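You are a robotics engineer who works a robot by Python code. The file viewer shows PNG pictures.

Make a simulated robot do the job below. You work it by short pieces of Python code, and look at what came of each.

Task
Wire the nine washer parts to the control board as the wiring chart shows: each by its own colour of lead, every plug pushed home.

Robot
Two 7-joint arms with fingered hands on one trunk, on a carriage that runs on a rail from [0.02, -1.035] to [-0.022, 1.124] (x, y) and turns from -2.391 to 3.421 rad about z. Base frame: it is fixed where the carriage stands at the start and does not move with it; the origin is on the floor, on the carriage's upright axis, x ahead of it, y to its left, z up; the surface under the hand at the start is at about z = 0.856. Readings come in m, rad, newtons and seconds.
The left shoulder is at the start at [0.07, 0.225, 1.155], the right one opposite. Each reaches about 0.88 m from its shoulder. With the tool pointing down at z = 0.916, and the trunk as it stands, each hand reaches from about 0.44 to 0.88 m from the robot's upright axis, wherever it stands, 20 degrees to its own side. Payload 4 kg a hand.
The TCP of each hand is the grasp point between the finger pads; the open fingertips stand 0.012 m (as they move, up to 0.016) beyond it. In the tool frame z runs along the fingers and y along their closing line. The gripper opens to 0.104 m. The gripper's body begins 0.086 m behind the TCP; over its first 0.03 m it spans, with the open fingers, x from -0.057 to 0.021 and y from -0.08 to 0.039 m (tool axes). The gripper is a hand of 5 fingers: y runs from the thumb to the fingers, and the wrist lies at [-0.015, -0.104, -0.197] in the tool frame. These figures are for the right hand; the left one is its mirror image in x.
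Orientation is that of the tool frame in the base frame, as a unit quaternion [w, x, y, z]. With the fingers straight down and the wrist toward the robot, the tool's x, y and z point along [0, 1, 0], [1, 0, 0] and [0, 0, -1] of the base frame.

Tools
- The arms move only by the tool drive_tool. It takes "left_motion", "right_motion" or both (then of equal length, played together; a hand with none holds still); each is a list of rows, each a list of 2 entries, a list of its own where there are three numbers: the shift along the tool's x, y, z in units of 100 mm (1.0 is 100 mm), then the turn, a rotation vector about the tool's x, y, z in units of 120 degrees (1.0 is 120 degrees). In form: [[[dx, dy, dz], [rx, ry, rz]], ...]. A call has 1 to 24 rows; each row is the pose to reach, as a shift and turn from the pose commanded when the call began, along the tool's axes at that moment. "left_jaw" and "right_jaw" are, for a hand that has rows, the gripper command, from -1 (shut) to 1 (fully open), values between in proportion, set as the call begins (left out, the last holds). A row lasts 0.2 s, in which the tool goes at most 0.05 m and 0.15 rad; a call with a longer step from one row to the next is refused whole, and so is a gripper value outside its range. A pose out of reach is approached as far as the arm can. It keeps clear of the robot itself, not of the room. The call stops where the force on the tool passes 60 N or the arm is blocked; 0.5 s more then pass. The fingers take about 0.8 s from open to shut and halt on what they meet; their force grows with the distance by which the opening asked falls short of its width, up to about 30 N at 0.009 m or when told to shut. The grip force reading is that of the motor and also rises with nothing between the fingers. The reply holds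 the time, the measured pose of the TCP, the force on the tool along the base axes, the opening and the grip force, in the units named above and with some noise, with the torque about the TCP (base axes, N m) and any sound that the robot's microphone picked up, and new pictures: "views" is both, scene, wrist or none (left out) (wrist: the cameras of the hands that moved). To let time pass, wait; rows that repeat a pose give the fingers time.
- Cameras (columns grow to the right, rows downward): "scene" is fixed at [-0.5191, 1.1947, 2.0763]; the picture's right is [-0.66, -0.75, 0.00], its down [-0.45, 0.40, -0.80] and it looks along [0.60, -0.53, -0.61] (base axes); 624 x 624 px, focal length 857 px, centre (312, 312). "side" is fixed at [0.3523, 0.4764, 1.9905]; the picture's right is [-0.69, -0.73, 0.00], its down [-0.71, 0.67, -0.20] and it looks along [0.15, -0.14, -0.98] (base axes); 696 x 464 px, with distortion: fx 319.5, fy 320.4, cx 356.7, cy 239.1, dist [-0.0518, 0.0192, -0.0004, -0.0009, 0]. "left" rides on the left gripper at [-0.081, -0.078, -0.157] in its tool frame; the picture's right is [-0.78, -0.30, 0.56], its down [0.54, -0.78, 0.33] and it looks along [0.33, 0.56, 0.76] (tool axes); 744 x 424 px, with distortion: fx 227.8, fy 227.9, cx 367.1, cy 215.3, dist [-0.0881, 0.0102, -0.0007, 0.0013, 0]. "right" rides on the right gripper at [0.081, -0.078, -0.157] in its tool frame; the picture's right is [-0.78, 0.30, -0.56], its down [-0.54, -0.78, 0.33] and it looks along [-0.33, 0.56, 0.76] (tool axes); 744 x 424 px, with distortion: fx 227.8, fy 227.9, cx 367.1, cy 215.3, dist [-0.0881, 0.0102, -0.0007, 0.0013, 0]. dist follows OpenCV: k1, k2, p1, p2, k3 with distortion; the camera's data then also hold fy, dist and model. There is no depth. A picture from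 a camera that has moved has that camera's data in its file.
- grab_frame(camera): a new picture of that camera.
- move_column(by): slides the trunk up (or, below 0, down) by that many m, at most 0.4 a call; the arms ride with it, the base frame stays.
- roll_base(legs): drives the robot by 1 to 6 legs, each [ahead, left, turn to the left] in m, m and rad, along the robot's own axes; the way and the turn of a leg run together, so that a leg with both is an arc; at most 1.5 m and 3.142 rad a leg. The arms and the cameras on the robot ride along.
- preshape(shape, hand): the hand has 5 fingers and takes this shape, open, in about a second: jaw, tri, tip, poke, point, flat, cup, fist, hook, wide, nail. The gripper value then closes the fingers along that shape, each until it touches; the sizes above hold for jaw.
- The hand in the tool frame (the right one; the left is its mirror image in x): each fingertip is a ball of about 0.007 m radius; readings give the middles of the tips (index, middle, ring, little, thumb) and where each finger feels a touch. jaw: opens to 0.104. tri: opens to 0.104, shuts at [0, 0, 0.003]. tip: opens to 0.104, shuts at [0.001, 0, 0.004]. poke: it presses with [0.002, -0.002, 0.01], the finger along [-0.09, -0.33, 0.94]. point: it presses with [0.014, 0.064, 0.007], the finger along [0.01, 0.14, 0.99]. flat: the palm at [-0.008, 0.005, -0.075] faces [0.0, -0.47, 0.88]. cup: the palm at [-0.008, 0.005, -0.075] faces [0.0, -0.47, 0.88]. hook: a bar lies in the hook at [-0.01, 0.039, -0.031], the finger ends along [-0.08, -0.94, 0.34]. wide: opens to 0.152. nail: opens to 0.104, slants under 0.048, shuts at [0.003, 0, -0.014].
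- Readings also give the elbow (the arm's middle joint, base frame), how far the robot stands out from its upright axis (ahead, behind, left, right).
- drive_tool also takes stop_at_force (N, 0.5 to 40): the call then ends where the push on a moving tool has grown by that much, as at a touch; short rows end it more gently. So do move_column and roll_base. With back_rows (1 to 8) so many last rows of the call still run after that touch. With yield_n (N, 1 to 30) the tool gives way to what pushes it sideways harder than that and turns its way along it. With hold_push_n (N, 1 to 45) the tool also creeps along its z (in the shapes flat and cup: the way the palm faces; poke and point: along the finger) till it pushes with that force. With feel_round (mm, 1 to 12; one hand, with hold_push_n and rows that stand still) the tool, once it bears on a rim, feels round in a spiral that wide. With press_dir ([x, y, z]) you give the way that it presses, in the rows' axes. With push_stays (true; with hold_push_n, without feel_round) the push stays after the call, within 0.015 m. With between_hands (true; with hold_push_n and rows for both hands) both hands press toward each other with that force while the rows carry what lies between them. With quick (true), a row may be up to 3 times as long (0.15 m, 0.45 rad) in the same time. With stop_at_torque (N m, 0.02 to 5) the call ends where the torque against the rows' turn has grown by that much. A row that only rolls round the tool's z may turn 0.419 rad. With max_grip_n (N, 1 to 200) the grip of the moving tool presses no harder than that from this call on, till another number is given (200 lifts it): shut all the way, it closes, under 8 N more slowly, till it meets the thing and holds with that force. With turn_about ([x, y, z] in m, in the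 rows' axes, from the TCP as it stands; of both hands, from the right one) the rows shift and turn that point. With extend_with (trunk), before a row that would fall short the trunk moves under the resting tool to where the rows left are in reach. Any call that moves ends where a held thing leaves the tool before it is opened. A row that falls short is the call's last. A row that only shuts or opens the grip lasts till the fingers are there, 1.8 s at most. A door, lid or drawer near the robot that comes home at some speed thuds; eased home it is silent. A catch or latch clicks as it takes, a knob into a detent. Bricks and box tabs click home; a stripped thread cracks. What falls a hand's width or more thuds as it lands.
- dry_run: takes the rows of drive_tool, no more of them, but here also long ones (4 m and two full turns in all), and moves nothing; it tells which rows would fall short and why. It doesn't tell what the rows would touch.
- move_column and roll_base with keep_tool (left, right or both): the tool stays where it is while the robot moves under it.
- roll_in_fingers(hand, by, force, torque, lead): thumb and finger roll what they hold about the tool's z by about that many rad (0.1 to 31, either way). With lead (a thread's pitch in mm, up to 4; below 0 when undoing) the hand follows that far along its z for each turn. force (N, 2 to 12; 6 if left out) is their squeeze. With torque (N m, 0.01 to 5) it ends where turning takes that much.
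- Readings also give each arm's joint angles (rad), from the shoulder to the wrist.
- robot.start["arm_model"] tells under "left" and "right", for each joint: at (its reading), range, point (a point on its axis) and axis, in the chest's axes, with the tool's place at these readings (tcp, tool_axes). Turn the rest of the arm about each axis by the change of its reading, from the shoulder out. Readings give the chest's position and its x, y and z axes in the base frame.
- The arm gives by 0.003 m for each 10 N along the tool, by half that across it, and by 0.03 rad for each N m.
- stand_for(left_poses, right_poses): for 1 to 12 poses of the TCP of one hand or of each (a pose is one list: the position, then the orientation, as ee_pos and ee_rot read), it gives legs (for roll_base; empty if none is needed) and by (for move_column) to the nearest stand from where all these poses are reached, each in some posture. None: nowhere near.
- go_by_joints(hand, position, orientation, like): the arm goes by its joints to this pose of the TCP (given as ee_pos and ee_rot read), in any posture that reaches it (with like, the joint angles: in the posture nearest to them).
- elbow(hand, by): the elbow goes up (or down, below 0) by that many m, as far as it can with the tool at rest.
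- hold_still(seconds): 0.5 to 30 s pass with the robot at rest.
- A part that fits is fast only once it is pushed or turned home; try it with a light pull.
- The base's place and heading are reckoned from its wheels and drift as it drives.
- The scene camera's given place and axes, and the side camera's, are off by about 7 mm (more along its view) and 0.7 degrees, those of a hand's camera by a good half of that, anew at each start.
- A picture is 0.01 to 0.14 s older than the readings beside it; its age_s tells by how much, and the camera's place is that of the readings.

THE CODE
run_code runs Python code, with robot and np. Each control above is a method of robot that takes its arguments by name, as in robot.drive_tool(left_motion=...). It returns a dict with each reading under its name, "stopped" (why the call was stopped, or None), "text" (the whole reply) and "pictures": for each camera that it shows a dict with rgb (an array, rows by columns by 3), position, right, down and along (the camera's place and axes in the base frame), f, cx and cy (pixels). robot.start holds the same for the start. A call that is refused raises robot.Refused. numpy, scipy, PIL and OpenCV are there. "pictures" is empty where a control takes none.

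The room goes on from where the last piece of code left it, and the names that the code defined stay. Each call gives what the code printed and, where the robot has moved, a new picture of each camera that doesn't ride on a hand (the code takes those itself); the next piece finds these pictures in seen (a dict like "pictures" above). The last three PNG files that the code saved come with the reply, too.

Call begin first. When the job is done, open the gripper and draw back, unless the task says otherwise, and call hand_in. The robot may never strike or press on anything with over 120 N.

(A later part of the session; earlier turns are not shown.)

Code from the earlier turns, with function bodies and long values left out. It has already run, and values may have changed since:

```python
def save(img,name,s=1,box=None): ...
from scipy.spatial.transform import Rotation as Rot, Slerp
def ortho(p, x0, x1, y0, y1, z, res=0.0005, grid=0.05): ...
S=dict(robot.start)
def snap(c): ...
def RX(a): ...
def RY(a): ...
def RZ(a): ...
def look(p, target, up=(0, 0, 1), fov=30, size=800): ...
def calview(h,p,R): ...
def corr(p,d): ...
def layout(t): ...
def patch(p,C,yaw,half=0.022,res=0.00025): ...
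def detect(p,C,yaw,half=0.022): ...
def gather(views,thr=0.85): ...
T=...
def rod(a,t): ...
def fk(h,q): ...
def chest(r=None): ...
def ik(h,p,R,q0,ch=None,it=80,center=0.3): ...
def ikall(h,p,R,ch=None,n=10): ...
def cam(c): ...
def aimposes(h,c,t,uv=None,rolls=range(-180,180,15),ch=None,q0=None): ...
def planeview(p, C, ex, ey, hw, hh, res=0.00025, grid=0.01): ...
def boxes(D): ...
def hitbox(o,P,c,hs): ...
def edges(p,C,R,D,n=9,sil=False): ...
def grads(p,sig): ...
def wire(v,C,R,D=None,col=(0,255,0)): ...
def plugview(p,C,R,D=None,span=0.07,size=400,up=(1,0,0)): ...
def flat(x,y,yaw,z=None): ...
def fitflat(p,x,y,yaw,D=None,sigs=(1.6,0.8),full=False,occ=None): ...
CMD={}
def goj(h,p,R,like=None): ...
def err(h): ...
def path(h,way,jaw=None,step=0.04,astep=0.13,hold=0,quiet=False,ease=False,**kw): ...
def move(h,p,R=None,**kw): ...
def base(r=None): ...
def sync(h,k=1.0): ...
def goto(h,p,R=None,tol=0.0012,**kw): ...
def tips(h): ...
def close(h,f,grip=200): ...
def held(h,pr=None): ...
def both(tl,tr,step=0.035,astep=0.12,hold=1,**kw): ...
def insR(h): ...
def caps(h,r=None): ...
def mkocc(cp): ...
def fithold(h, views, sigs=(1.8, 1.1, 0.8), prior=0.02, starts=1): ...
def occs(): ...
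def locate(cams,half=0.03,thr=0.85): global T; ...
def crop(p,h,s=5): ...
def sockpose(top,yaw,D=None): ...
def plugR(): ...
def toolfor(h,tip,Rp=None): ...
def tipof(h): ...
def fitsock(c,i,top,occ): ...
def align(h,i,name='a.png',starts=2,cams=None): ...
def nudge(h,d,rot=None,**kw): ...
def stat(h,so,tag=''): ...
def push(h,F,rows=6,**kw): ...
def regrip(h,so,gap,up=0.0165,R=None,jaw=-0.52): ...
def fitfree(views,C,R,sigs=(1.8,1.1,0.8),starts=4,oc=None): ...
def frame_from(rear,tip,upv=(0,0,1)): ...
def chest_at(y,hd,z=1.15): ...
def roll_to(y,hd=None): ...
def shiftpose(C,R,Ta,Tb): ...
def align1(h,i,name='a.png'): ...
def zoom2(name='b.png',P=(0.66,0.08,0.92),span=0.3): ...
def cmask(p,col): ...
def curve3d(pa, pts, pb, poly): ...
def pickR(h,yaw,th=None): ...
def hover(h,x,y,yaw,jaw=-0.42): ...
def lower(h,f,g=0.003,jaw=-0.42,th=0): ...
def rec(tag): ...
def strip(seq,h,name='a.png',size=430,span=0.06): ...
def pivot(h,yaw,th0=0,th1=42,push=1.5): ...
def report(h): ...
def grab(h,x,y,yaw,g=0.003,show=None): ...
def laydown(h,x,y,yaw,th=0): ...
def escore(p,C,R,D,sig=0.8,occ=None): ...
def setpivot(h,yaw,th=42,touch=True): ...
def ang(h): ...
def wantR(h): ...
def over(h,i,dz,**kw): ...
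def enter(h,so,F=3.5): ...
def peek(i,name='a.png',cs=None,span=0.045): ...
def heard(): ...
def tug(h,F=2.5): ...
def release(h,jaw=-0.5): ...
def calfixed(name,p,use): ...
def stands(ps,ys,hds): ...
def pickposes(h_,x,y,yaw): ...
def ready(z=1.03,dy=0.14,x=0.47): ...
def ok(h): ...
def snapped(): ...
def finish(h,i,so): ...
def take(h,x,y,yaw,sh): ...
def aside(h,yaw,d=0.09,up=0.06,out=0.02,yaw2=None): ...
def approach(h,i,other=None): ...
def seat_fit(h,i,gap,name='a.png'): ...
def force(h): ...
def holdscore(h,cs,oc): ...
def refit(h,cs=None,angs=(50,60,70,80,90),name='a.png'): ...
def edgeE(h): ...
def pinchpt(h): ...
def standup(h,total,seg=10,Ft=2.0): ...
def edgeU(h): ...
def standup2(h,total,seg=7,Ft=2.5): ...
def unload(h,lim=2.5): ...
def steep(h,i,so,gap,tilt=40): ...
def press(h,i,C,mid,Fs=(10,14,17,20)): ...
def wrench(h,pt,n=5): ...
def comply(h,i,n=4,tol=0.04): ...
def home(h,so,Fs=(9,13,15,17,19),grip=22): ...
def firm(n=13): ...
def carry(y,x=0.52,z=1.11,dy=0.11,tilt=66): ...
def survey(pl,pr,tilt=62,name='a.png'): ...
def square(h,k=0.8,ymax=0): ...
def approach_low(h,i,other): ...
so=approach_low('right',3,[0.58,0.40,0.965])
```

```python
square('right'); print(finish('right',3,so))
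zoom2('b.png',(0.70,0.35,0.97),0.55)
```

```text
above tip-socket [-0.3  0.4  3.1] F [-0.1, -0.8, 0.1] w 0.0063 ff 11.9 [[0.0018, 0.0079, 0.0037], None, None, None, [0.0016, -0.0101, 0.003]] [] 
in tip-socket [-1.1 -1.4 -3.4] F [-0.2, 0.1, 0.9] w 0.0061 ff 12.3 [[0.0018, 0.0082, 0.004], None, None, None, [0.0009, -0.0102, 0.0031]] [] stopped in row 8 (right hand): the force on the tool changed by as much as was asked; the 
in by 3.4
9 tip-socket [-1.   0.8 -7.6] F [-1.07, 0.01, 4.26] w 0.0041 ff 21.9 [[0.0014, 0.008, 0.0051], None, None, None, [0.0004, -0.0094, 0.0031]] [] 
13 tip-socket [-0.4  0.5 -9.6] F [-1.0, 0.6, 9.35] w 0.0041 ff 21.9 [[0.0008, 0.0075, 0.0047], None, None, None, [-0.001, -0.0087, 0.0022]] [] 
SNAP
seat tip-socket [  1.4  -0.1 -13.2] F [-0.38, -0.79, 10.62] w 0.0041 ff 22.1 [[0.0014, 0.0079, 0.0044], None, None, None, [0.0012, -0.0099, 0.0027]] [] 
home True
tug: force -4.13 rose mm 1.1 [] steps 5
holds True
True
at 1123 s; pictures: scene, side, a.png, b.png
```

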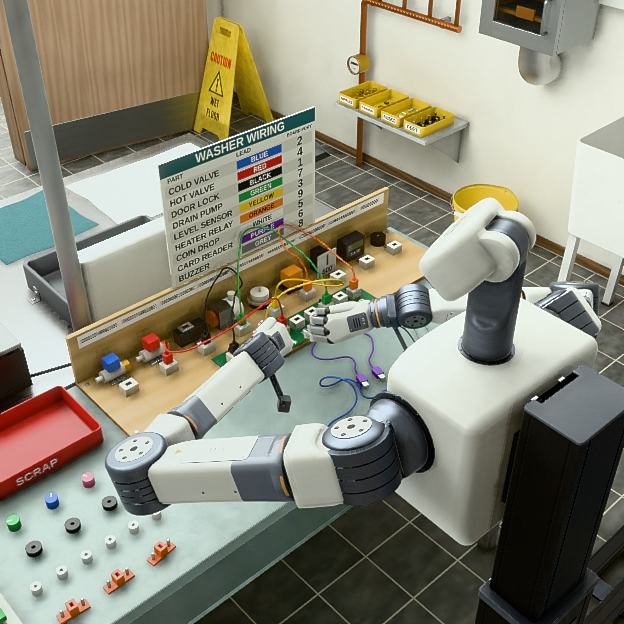

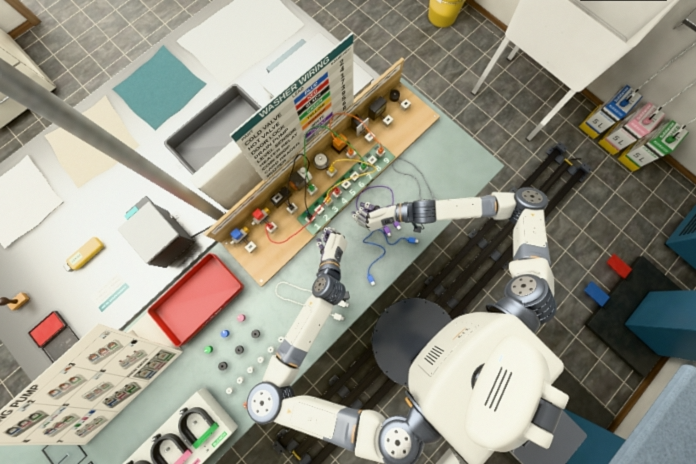

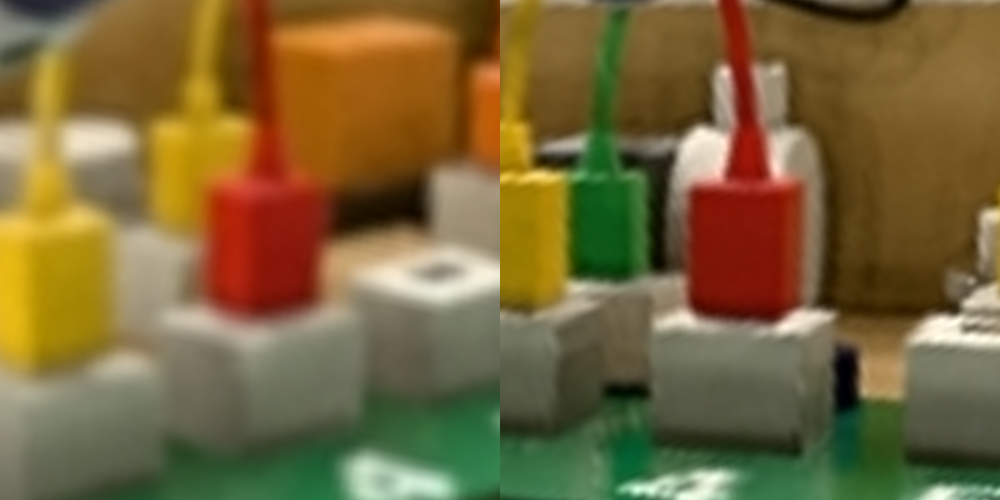

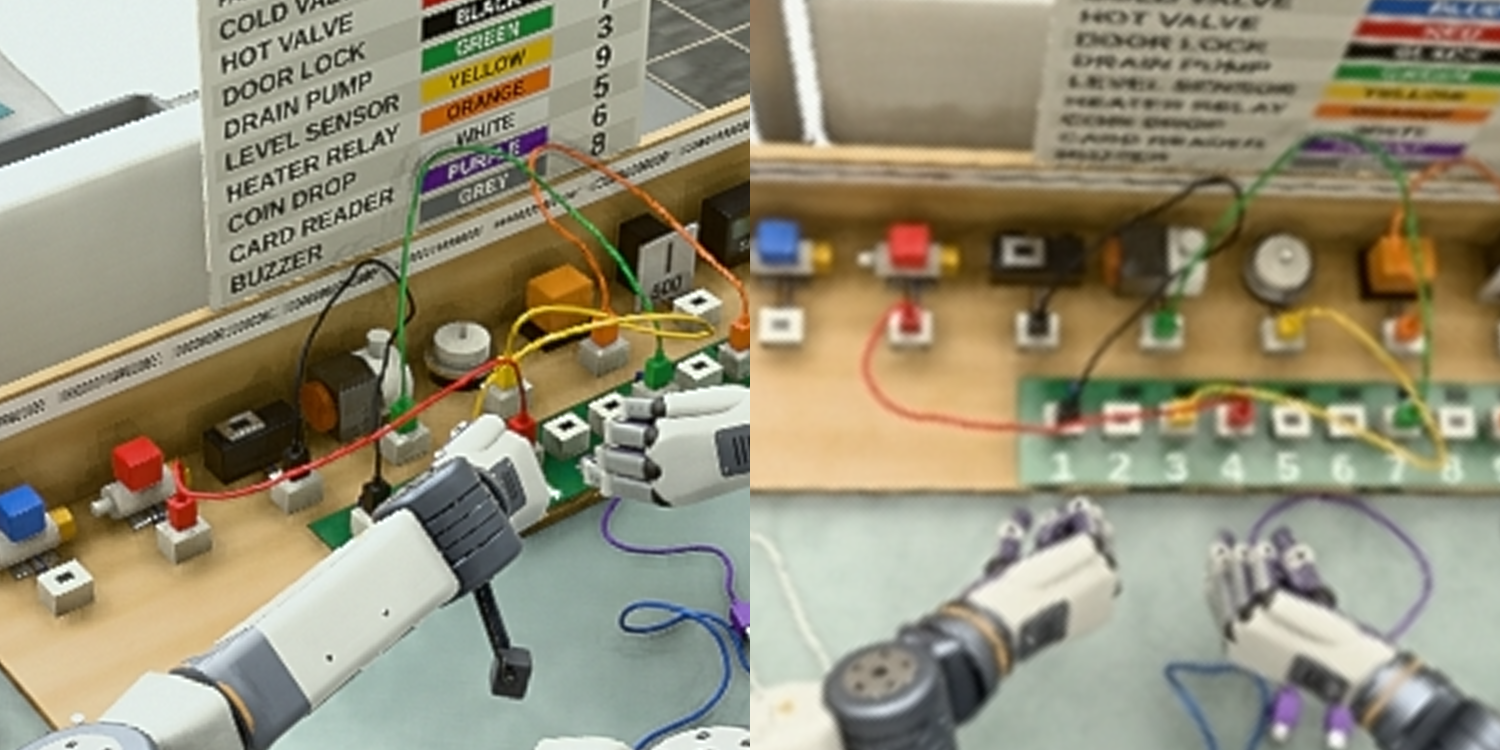

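```python
both((CMD['left'][0]+[-0.04,0,0.07],CMD['left'][1]),(CMD['right'][0]+[-0.02,0,0.08],CMD['right'][1]),step=0.025)
ready(z=1.05)
print(stands(pickposes('left',0.374,0.375,-17)+pickposes('right',0.370,0.172,30),np.arange(0.1,0.46,0.05),[-10,0,10,20]))
cl,cr=cam('left'),cam('right')
print(fitflat(cr,0.374,0.375,-17,sigs=(2.5,1.6,0.8)),fitflat(cr,0.370,0.172,30,sigs=(2.5,1.6,0.8)))
save(np.hstack([ortho(c_,0.32,0.68,0.05,0.5,0.855,res=0.0006) for c_ in(cl,cr)]),'a.png')
```

```text
left t 1124.7 pos [0.5408, 0.3989, 1.0349] F [0.5, 0.4, -0.1] M [0.0, 0.01, 0.01] w 0.0255 ff 0.0 stop None
right t 1124.7 pos [0.5497, 0.2462, 1.0368] F [-0.2, 0.3, 0.2] M [0.02, -0.04, -0.02] w 0.028 ff 0.0 stop None
left t 1127.9 pos [0.4635, 0.525, 1.0502] F [-0.4, 0.7, -0.6] M [-0.01, 0.04, -0.02] w 0.0288 ff 0.1 stop None
right t 1127.9 pos [0.4645, 0.2443, 1.0466] F [0.5, 0.3, -0.1] M [0.0, -0.01, -0.01] w 0.0305 ff 0.1 stop None
[(0.33, 0.3, 10), (0.33, 0.2, 0), (0.31, 0.25, 0), (0.3, 0.35, 10), (0.3, 0.25, 10)]
(np.float64(0.377962133730082), np.float64(0.3754978444421812), np.float64(4.696107122435308), np.float64(2.3548862782816826)) (np.float64(0.3733349964386193), np.float64(0.17056096725502673), np.float64(36.62161717987661), np.float64(2.575785939049401))
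at 1128 s; pictures: scene, side, a.png
```

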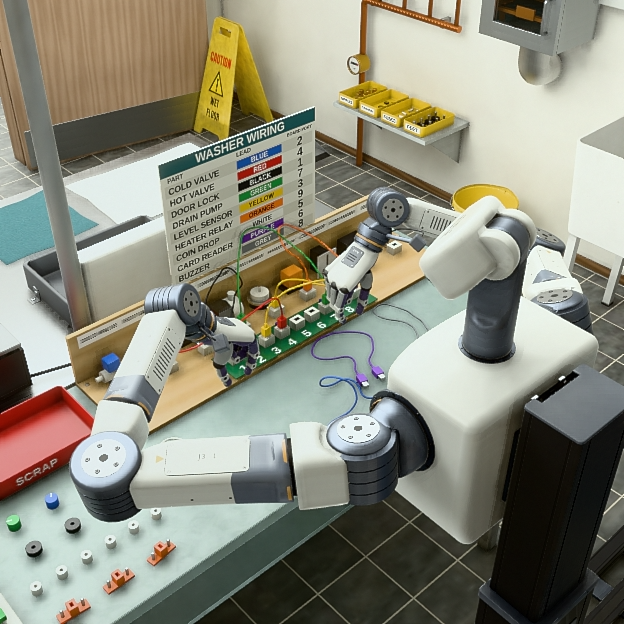

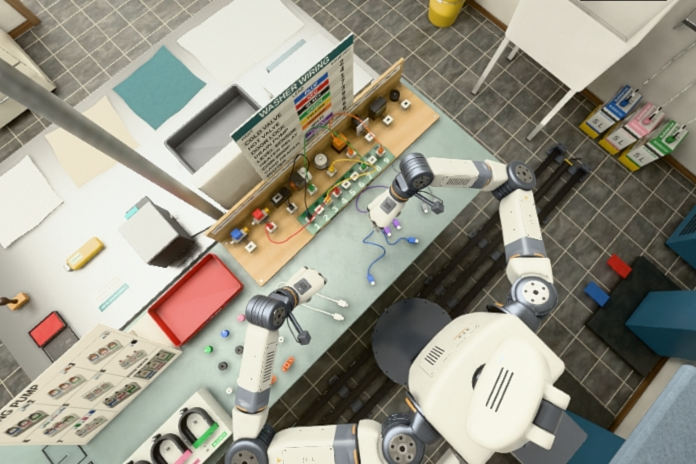

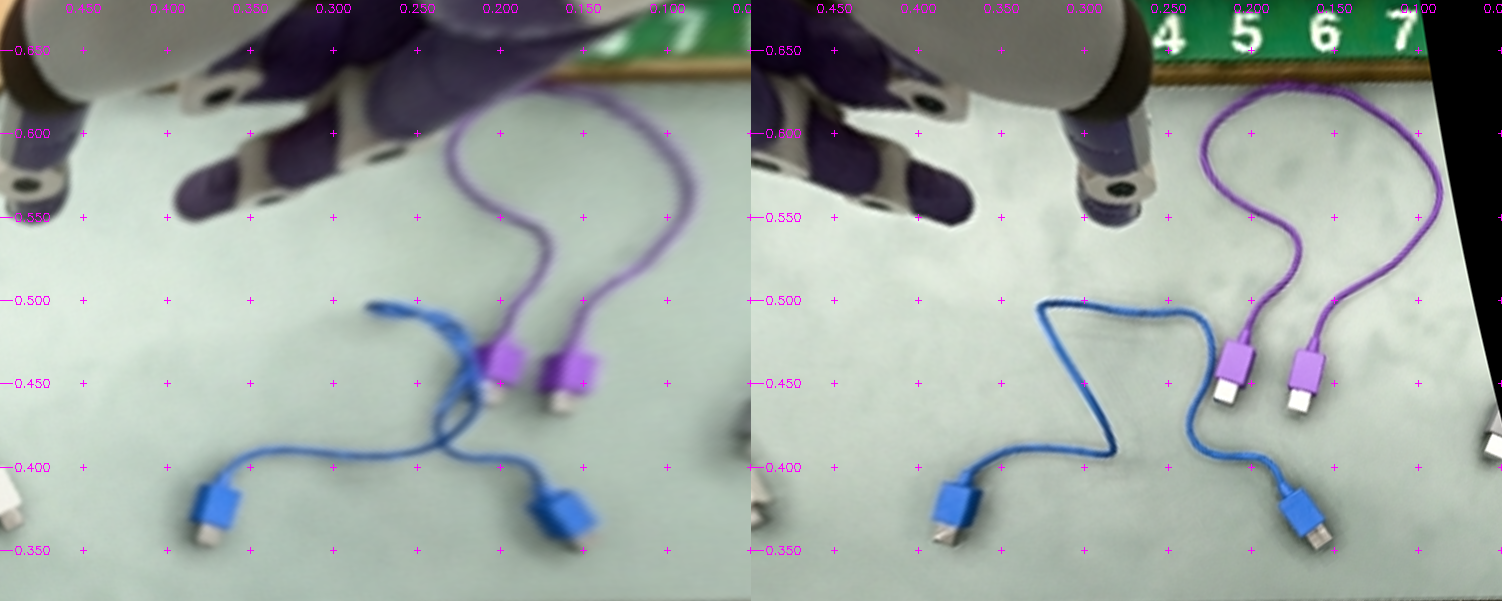

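```python
roll_to(0.25,4); ready(z=1.0,dy=0.12,x=0.44)
sh=[]; sh2=[]; f2=None
f=take('right',0.372,0.171,35,sh)
if f is not None:
    move('right',CMD['right'][0]+[0.015,-0.005,0.035],pickR('right',25,12),step=0.012,quiet=True); sync('right'); ok('right')
    cl=cam('left'); g=fitflat(cl,0.375,0.374,-15,sigs=(2.5,1.6,0.8),occ=occs()); print(g)
    f2=take('left',g[0],g[1],g[2],sh2)
save(np.vstack([np.hstack(sh),np.hstack(sh2)]) if len(sh2)==len(sh) else np.hstack(sh+sh2),'a.png'); ok('right')
```

```text
base [-0.0086  0.2544  0.067 ] None
left t 1131.7 pos [0.4242, 0.4047, 0.9983] F [0.2, -0.7, -0.3] M [0.02, -0.02, -0.01] w 0.0288 ff 0.0 stop None
right t 1131.7 pos [0.4376, 0.1646, 1.0029] F [0.7, -0.1, -0.3] M [0.02, -0.02, -0.01] w 0.0301 ff 0.1 stop None
fit [ 0.3741  0.1697 35.8749  2.2105]
lowered: xy err [-0.4 -0.3] z 0.863 None
closed 0.0166 5.8 [[0.0011, 0.01, 0.0041], None, None, None, [0.0006, -0.0097, 0.0035]]
right held 0.0166 5.8 [[0.0011, 0.01, 0.0041], None, None, None, [0.0006, -0.0097, 0.0035]]
pivoted, z 0.8607 [[0.0014, 0.0078, 0.0034], None, None, None, [-0.0012, -0.0111, 0.005]]
right moved mm [-0.4 -0.1  0.9] deg [ 2.  -9.7  7.3] score 3.12
right angle to tool z 65.0 contacts in plug frame [[-4.4, -8.0, 2.1], [-2.8, 10.3, 2.3]] ff 9.2
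right held 0.0109 9.2 [[0.0004, 0.007, 0.0038], None, None, None, [0.0002, -0.0113, 0.0026]]
right held 0.0104 10.2 [[0.0013, 0.0077, 0.0035], None, None, None, [0.0004, -0.0092, 0.003]]
(np.float64(0.3773957900582607), np.float64(0.37299354486355574), np.float64(-16.358514520369248), np.float64(2.6276484490351266))
fit [  0.378    0.3751 -17.0138   2.1224]
lowered: xy err [0.6 0.5] z 0.8628 [[-0.0034, 0.0239, 0.0123], None, None, None, None]
closed 0.0135 6.2 [[-0.0012, 0.0082, 0.0051], None, None, None, [-0.0003, -0.0098, 0.003]]
left held 0.0135 6.2 [[-0.0012, 0.0082, 0.0051], None, None, None, [-0.0003, -0.0098, 0.003]]
pivoted, z 0.8619 [[-0.001, 0.0089, 0.0038], None, None, None, [-0.0012, -0.009, 0.0024]]
left moved mm [-1.2  0.2  0.8] deg [ 2.5 -2.   1.7] score 2.22
left angle to tool z 57.0 contacts in plug frame [[-2.2, 9.1, -1.2], [-3.5, -9.1, 2.3]] ff 9.9
left held 0.009 9.9 [[-0.0004, 0.0092, 0.0047], None, None, None, [-0.0013, -0.0091, 0.0019]]
right held 0.0103 10.0 [[0.0003, 0.008, 0.0041], None, None, None, [0.0003, -0.0103, 0.0033]]
at 1161 s; pictures: scene, side, a.png
```

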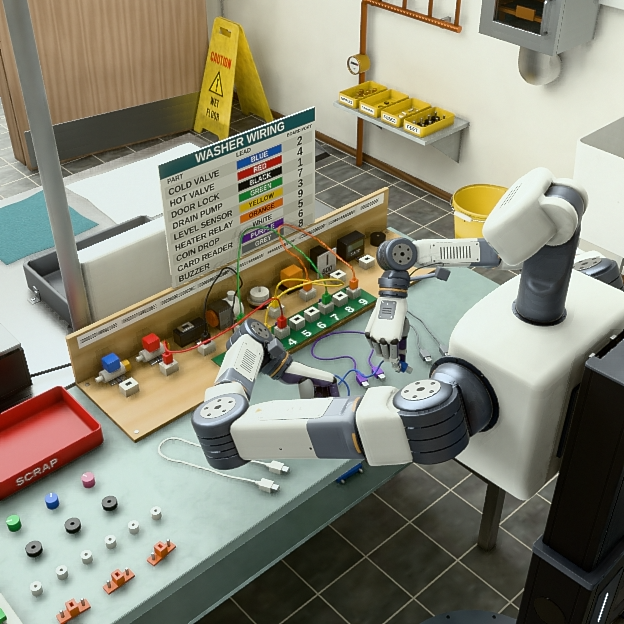

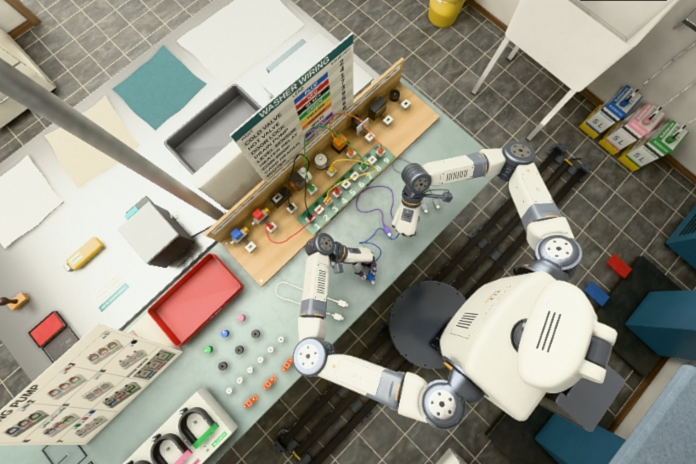

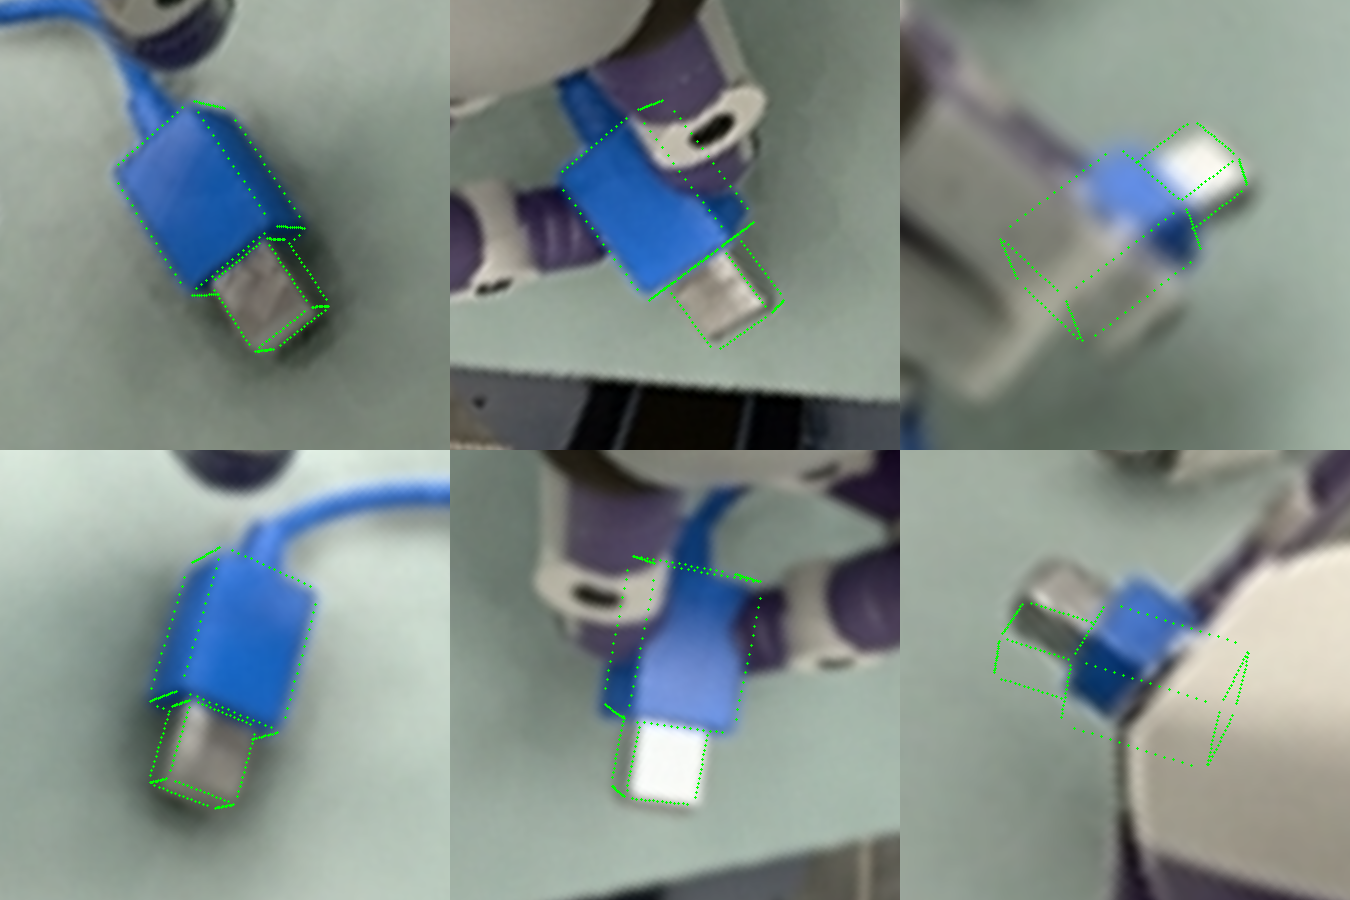

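```python
firm(12)
both(([0.41,0.395,0.96],pickR('left',-12,10)),([0.405,0.175,0.96],pickR('right',15,5)),step=0.012,astep=0.09)
both(([0.45,0.40,1.06],pickR('left',0,-25)),([0.45,0.165,1.06],pickR('right',4,-25)),step=0.018,astep=0.09)
ok('left'); ok('right'); zoom2('b.png',(0.5,0.27,0.98),0.5)
```

```text
left t 1163.8 pos [0.41, 0.394, 0.963] F [-0.4, -0.7, -0.9] M [-0.01, -0.04, 0.02] w 0.007 ff 12.4 stop None
right t 1163.8 pos [0.4048, 0.1746, 0.9591] F [-0.7, 0.3, 0.8] M [0.01, 0.02, 0.02] w 0.0104 ff 12.1 stop None
   > left_touch: [[-0.0017, 0.0081, 0.0034], -, -, -, [-0.0022, -0.0094, 0.0014]]
   > right_touch: [[-0.0002, 0.0074, 0.0037], -, -, -, [-0.0001, -0.0104, 0.0035]]
left t 1166.5 pos [0.4501, 0.3999, 1.0619] F [0.0, -0.9, -0.7] M [-0.02, -0.02, -0.03] w 0.0069 ff 12.1 stop None
right t 1166.5 pos [0.4507, 0.1647, 1.0604] F [-0.7, -0.1, 0.0] M [-0.01, 0.02, 0.0] w 0.0104 ff 12.3 stop None
   > left_touch: [[-0.0024, 0.0084, 0.0046], -, -, -, [-0.0016, -0.0095, 0.0031]]
   > right_touch: [[0.0, 0.0081, 0.0044], -, -, -, [-0.0005, -0.0104, 0.0032]]
left held 0.0069 12.1 [[-0.0024, 0.0084, 0.0046], None, None, None, [-0.0016, -0.0095, 0.0031]]
right held 0.0104 12.3 [[0.0, 0.0081, 0.0044], None, None, None, [-0.0005, -0.0104, 0.0032]]
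at 1167 s; pictures: scene, side, b.png
```

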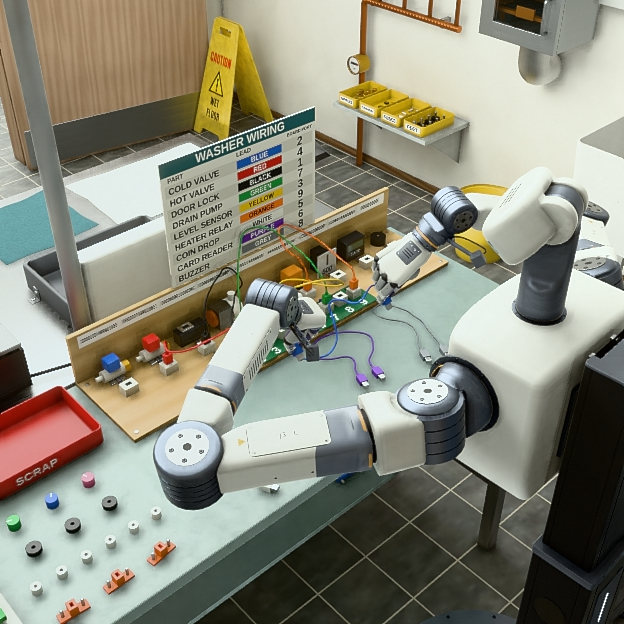

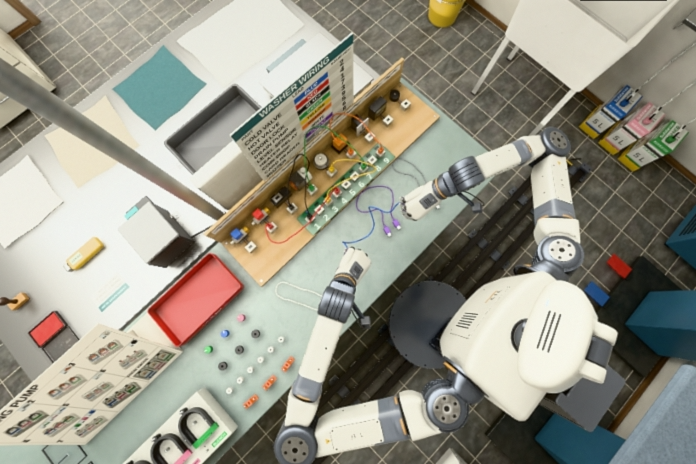

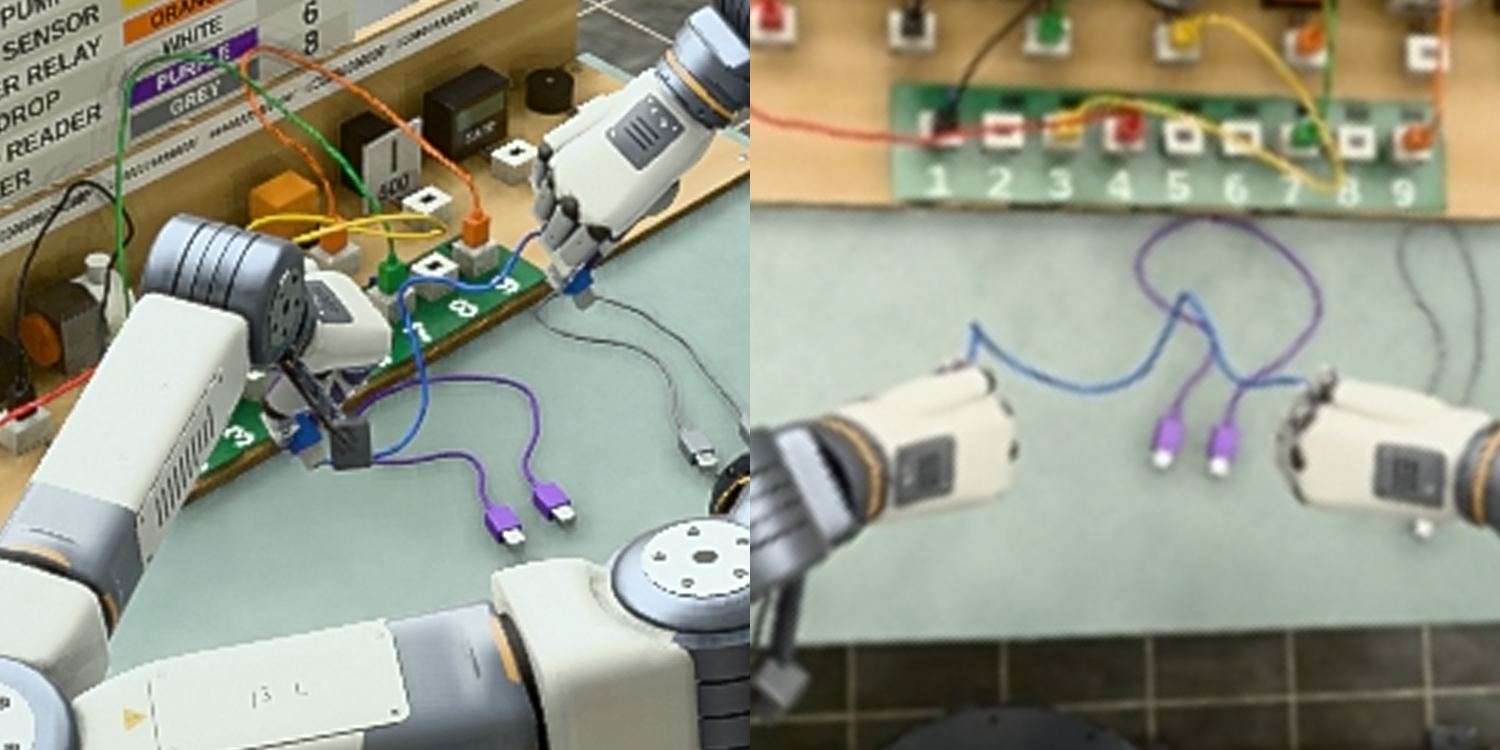

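```python
if carry(0.47,dy=0.135):
    survey([0.62,0.58,1.04],[0.575,0.36,1.05])
    zoom2('b.png',(0.66,0.47,0.98),0.5)
```

```text
left t 1168.9 pos [0.5014, 0.4237, 1.1102] F [-1.1, 0.2, -0.3] M [-0.01, -0.02, -0.01] w 0.0069 ff 11.9 stop None
right t 1168.9 pos [0.5174, 0.1531, 1.1104] F [0.6, 0.3, 0.0] M [0.0, -0.02, -0.02] w 0.0102 ff 12.3 stop None
   > left_touch: [[-0.0014, 0.0081, 0.0034], -, -, -, [-0.0029, -0.0103, 0.0025]]
   > right_touch: [[0.0009, 0.0078, 0.0043], -, -, -, [0.0005, -0.0102, 0.0032]]
left held 0.0069 11.9 [[-0.0014, 0.0081, 0.0034], None, None, None, [-0.0029, -0.0103, 0.0025]]
right held 0.0102 12.3 [[0.0009, 0.0078, 0.0043], None, None, None, [0.0005, -0.0102, 0.0032]]
base [-0.0037  0.256   0.002 ] None
   > left_touch: [[-0.0024, 0.0076, 0.0045], -, -, -, [-0.0019, -0.0098, 0.0027]]
   > right_touch: [[0.0003, 0.0076, 0.0037], -, -, -, [-0.0007, -0.0105, 0.0023]]
base [-0.0111  0.4705 -0.002 ] None
   > left_touch: [[-0.0017, 0.0083, 0.0037], -, -, -, [-0.0022, -0.0105, 0.0035]]
   > right_touch: [[0.001, 0.0081, 0.0037], -, -, -, [0.0, -0.0099, 0.0037]]
left held 0.0069 12.3 [[-0.0022, 0.0082, 0.0047], None, None, None, [-0.0024, -0.0106, 0.0033]]
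right held 0.0102 12.3 [[0.001, 0.0087, 0.0041], None, None, None, [-0.0002, -0.0098, 0.0026]]
left t 1175.6 pos [0.6201, 0.5793, 1.0418] F [-0.1, 0.9, -0.1] M [-0.02, -0.03, -0.02] w 0.0061 ff 11.9 stop None
right t 1175.6 pos [0.5767, 0.3608, 1.0484] F [-1.1, 0.5, 0.1] M [0.01, -0.01, 0.04] w 0.0109 ff 12.0 stop None
   > left_touch: [[-0.0016, 0.0079, 0.005], -, -, -, [-0.001, -0.0093, 0.0034]]
   > right_touch: [[0.0014, 0.0079, 0.0039], -, -, -, [0.0007, -0.0103, 0.0033]]
board [0.6832 0.2016 0.8894 0.0317] [(0, [9], [-0.1, 0.3]), (1, [1, 4], [-0.6, -0.0])]
left held 0.0061 11.9 [[-0.0016, 0.0079, 0.005], None, None, None, [-0.001, -0.0093, 0.0034]]
left moved mm [ 1.7 -1.5  2.8] deg [  1.2 -10.6   0.6] score 3.2
left moved mm [ 1.9 -1.6  1.9] deg [ 0.9 -0.6  0.6] score 3.28
left moved mm [ 1.8 -1.2 -0.7] deg [ 1.5  7.9 -2.6] score 3.06
left angle to tool z 68.6 contacts in plug frame [[-5.2, 10.3, -1.1], [-6.6, -6.9, 0.4]] ff 11.9
right held 0.0109 12.0 [[0.0014, 0.0079, 0.0039], None, None, None, [0.0007, -0.0103, 0.0033]]
right moved mm [-1.4  2.   2. ] deg [ 0.2 -1.7  2.5] score 2.57
right moved mm [-1.2  1.9 -0.2] deg [ 2.6 -0.1  2.2] score 2.91
right moved mm [-0.3  2.2 -0.7] deg [3.1 0.7 7. ] score 2.82
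right angle to tool z 68.1 contacts in plug frame [[-2.8, -10.8, 2.1], [-3.0, 7.4, 1.5]] ff 12.0
at 1176 s; pictures: scene, side, t.png, a.png, b.png
```

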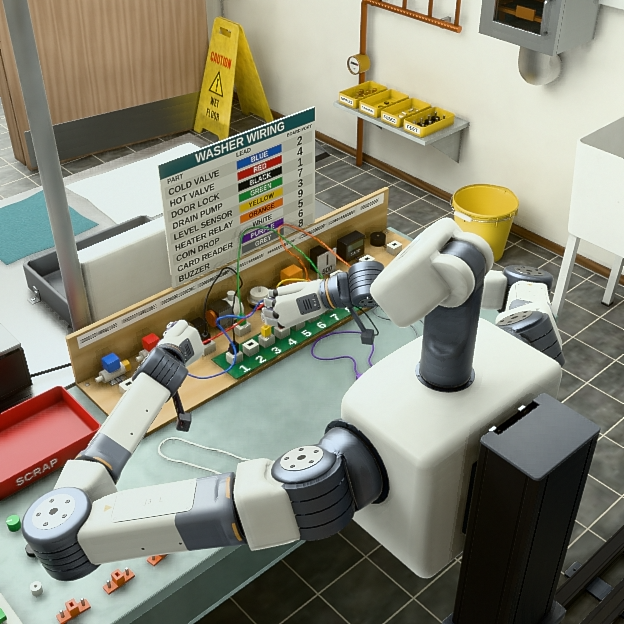

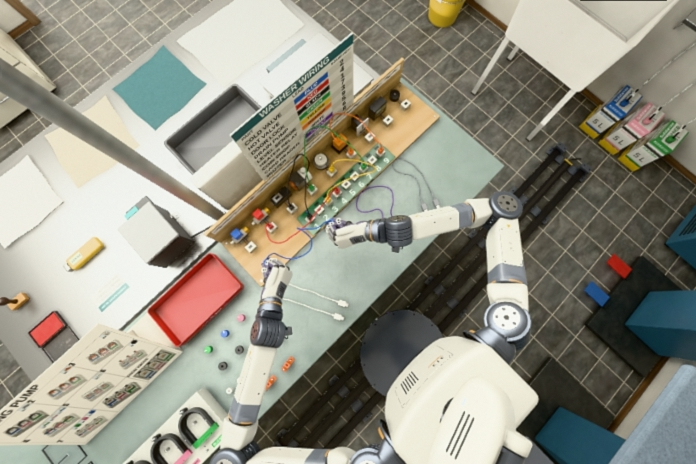

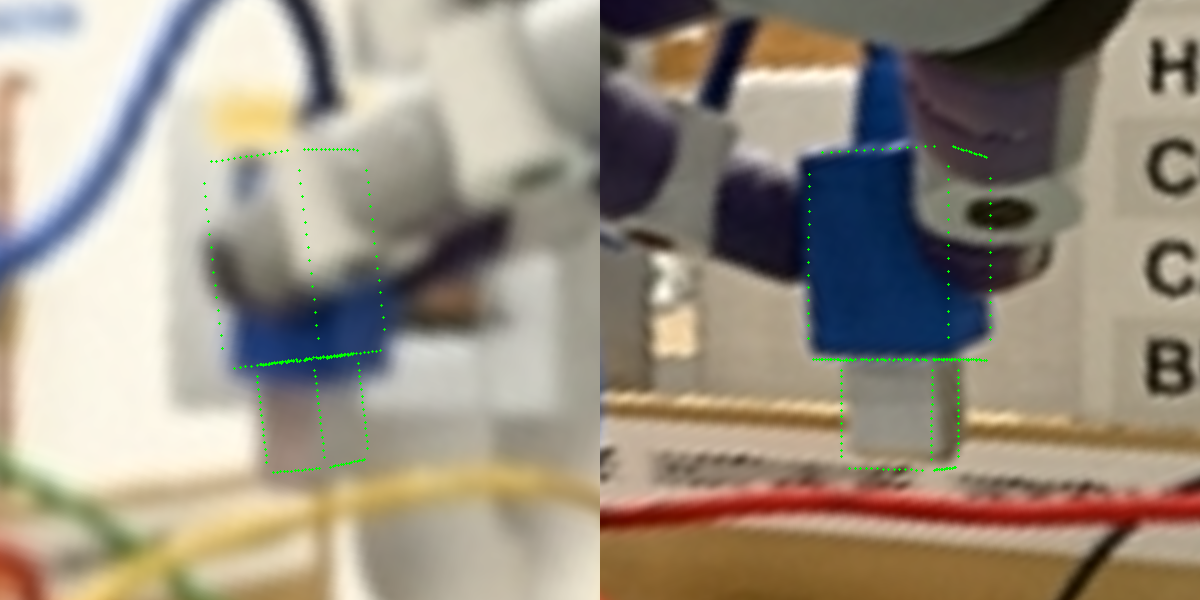

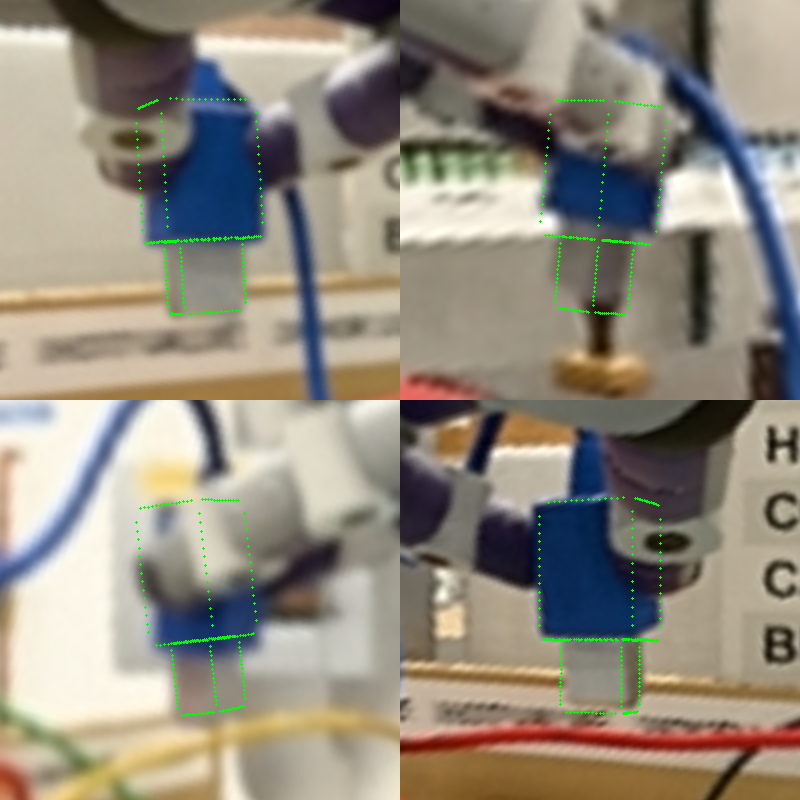

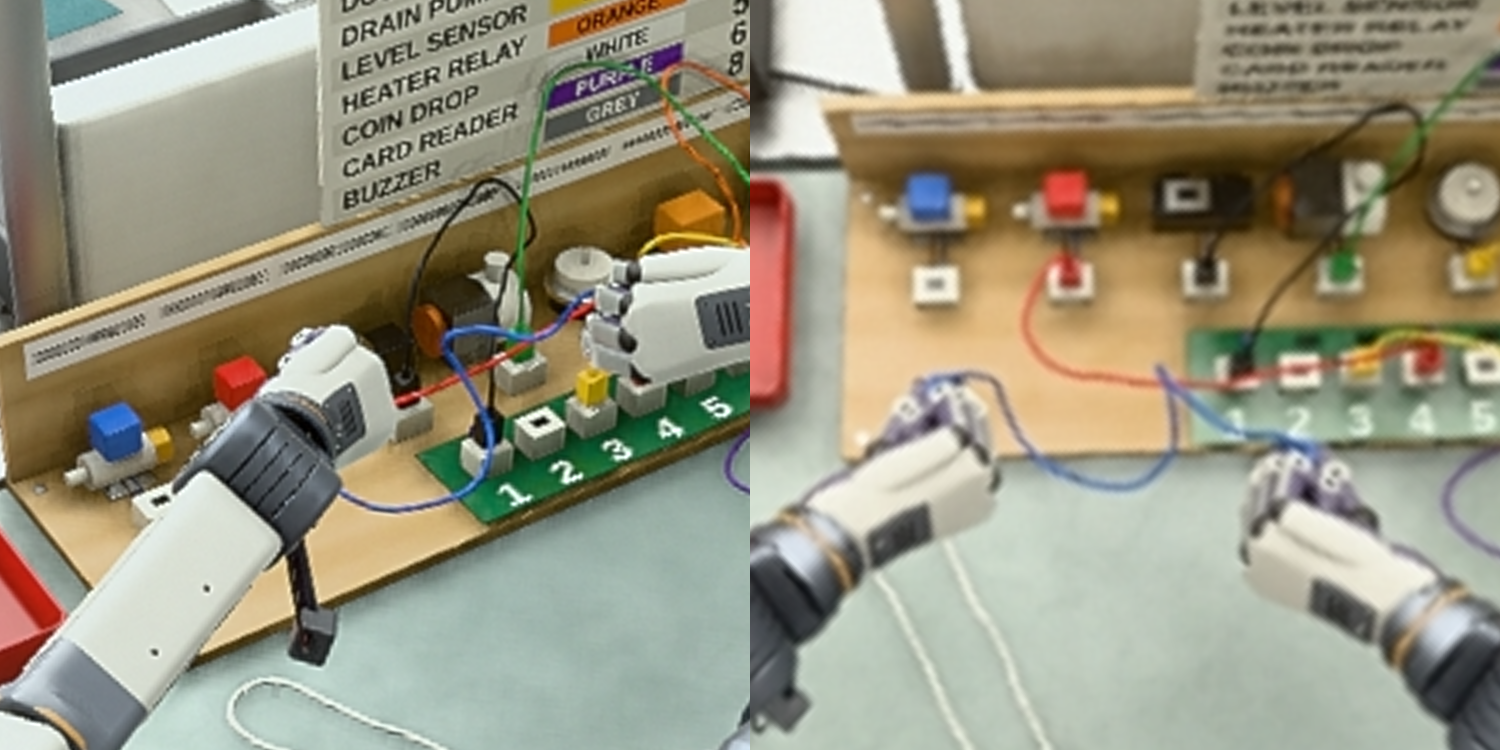

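```python
so=approach('left',9,[0.60,0.41,1.03]); ok('right'); zoom2('b.png',(0.70,0.52,0.94),0.4)
```

```text
left t 1181.7 pos [0.7241, 0.6026, 0.9564] F [0.0, 1.0, -0.5] M [-0.02, 0.02, -0.02] w 0.0066 ff 11.5 stop None
right t 1181.7 pos [0.5988, 0.4089, 1.0308] F [0.3, 0.0, -0.1] M [0.01, -0.03, 0.02] w 0.0109 ff 12.4 stop None
   > left_touch: [[-0.0023, 0.0091, 0.0043], -, -, -, [0.0003, -0.009, 0.0036]]
   > right_touch: [[0.0012, 0.0079, 0.0044], -, -, -, [0.001, -0.0102, 0.0029]]
left held 0.0066 12.1 [[-0.0019, 0.0091, 0.0046], None, None, None, [-0.0013, -0.0094, 0.0037]]
socket seen off by [-2.2  0.7]; socket seen off by [  0.2 -10.5]; left moved mm [-2.3 -0.2 -1.1] deg [-2.7  1.3 -1.6] score 2.78
socket-layout [ 0.3  0.2 -5. ] [7.  3.2] tip-socket [ 1.1  1.  13.9] rot [1.4 2.4 2.4]
left angle to tool z 67.3 contacts in plug frame [[-3.1, 11.6, 0.9], [-3.7, -6.9, 0.9]] ff 12.1
right held 0.0114 12.2 [[0.0012, 0.0084, 0.0035], None, None, None, [0.0003, -0.0105, 0.0027]]
at 1187 s; pictures: scene, side, a.png, b.png
```

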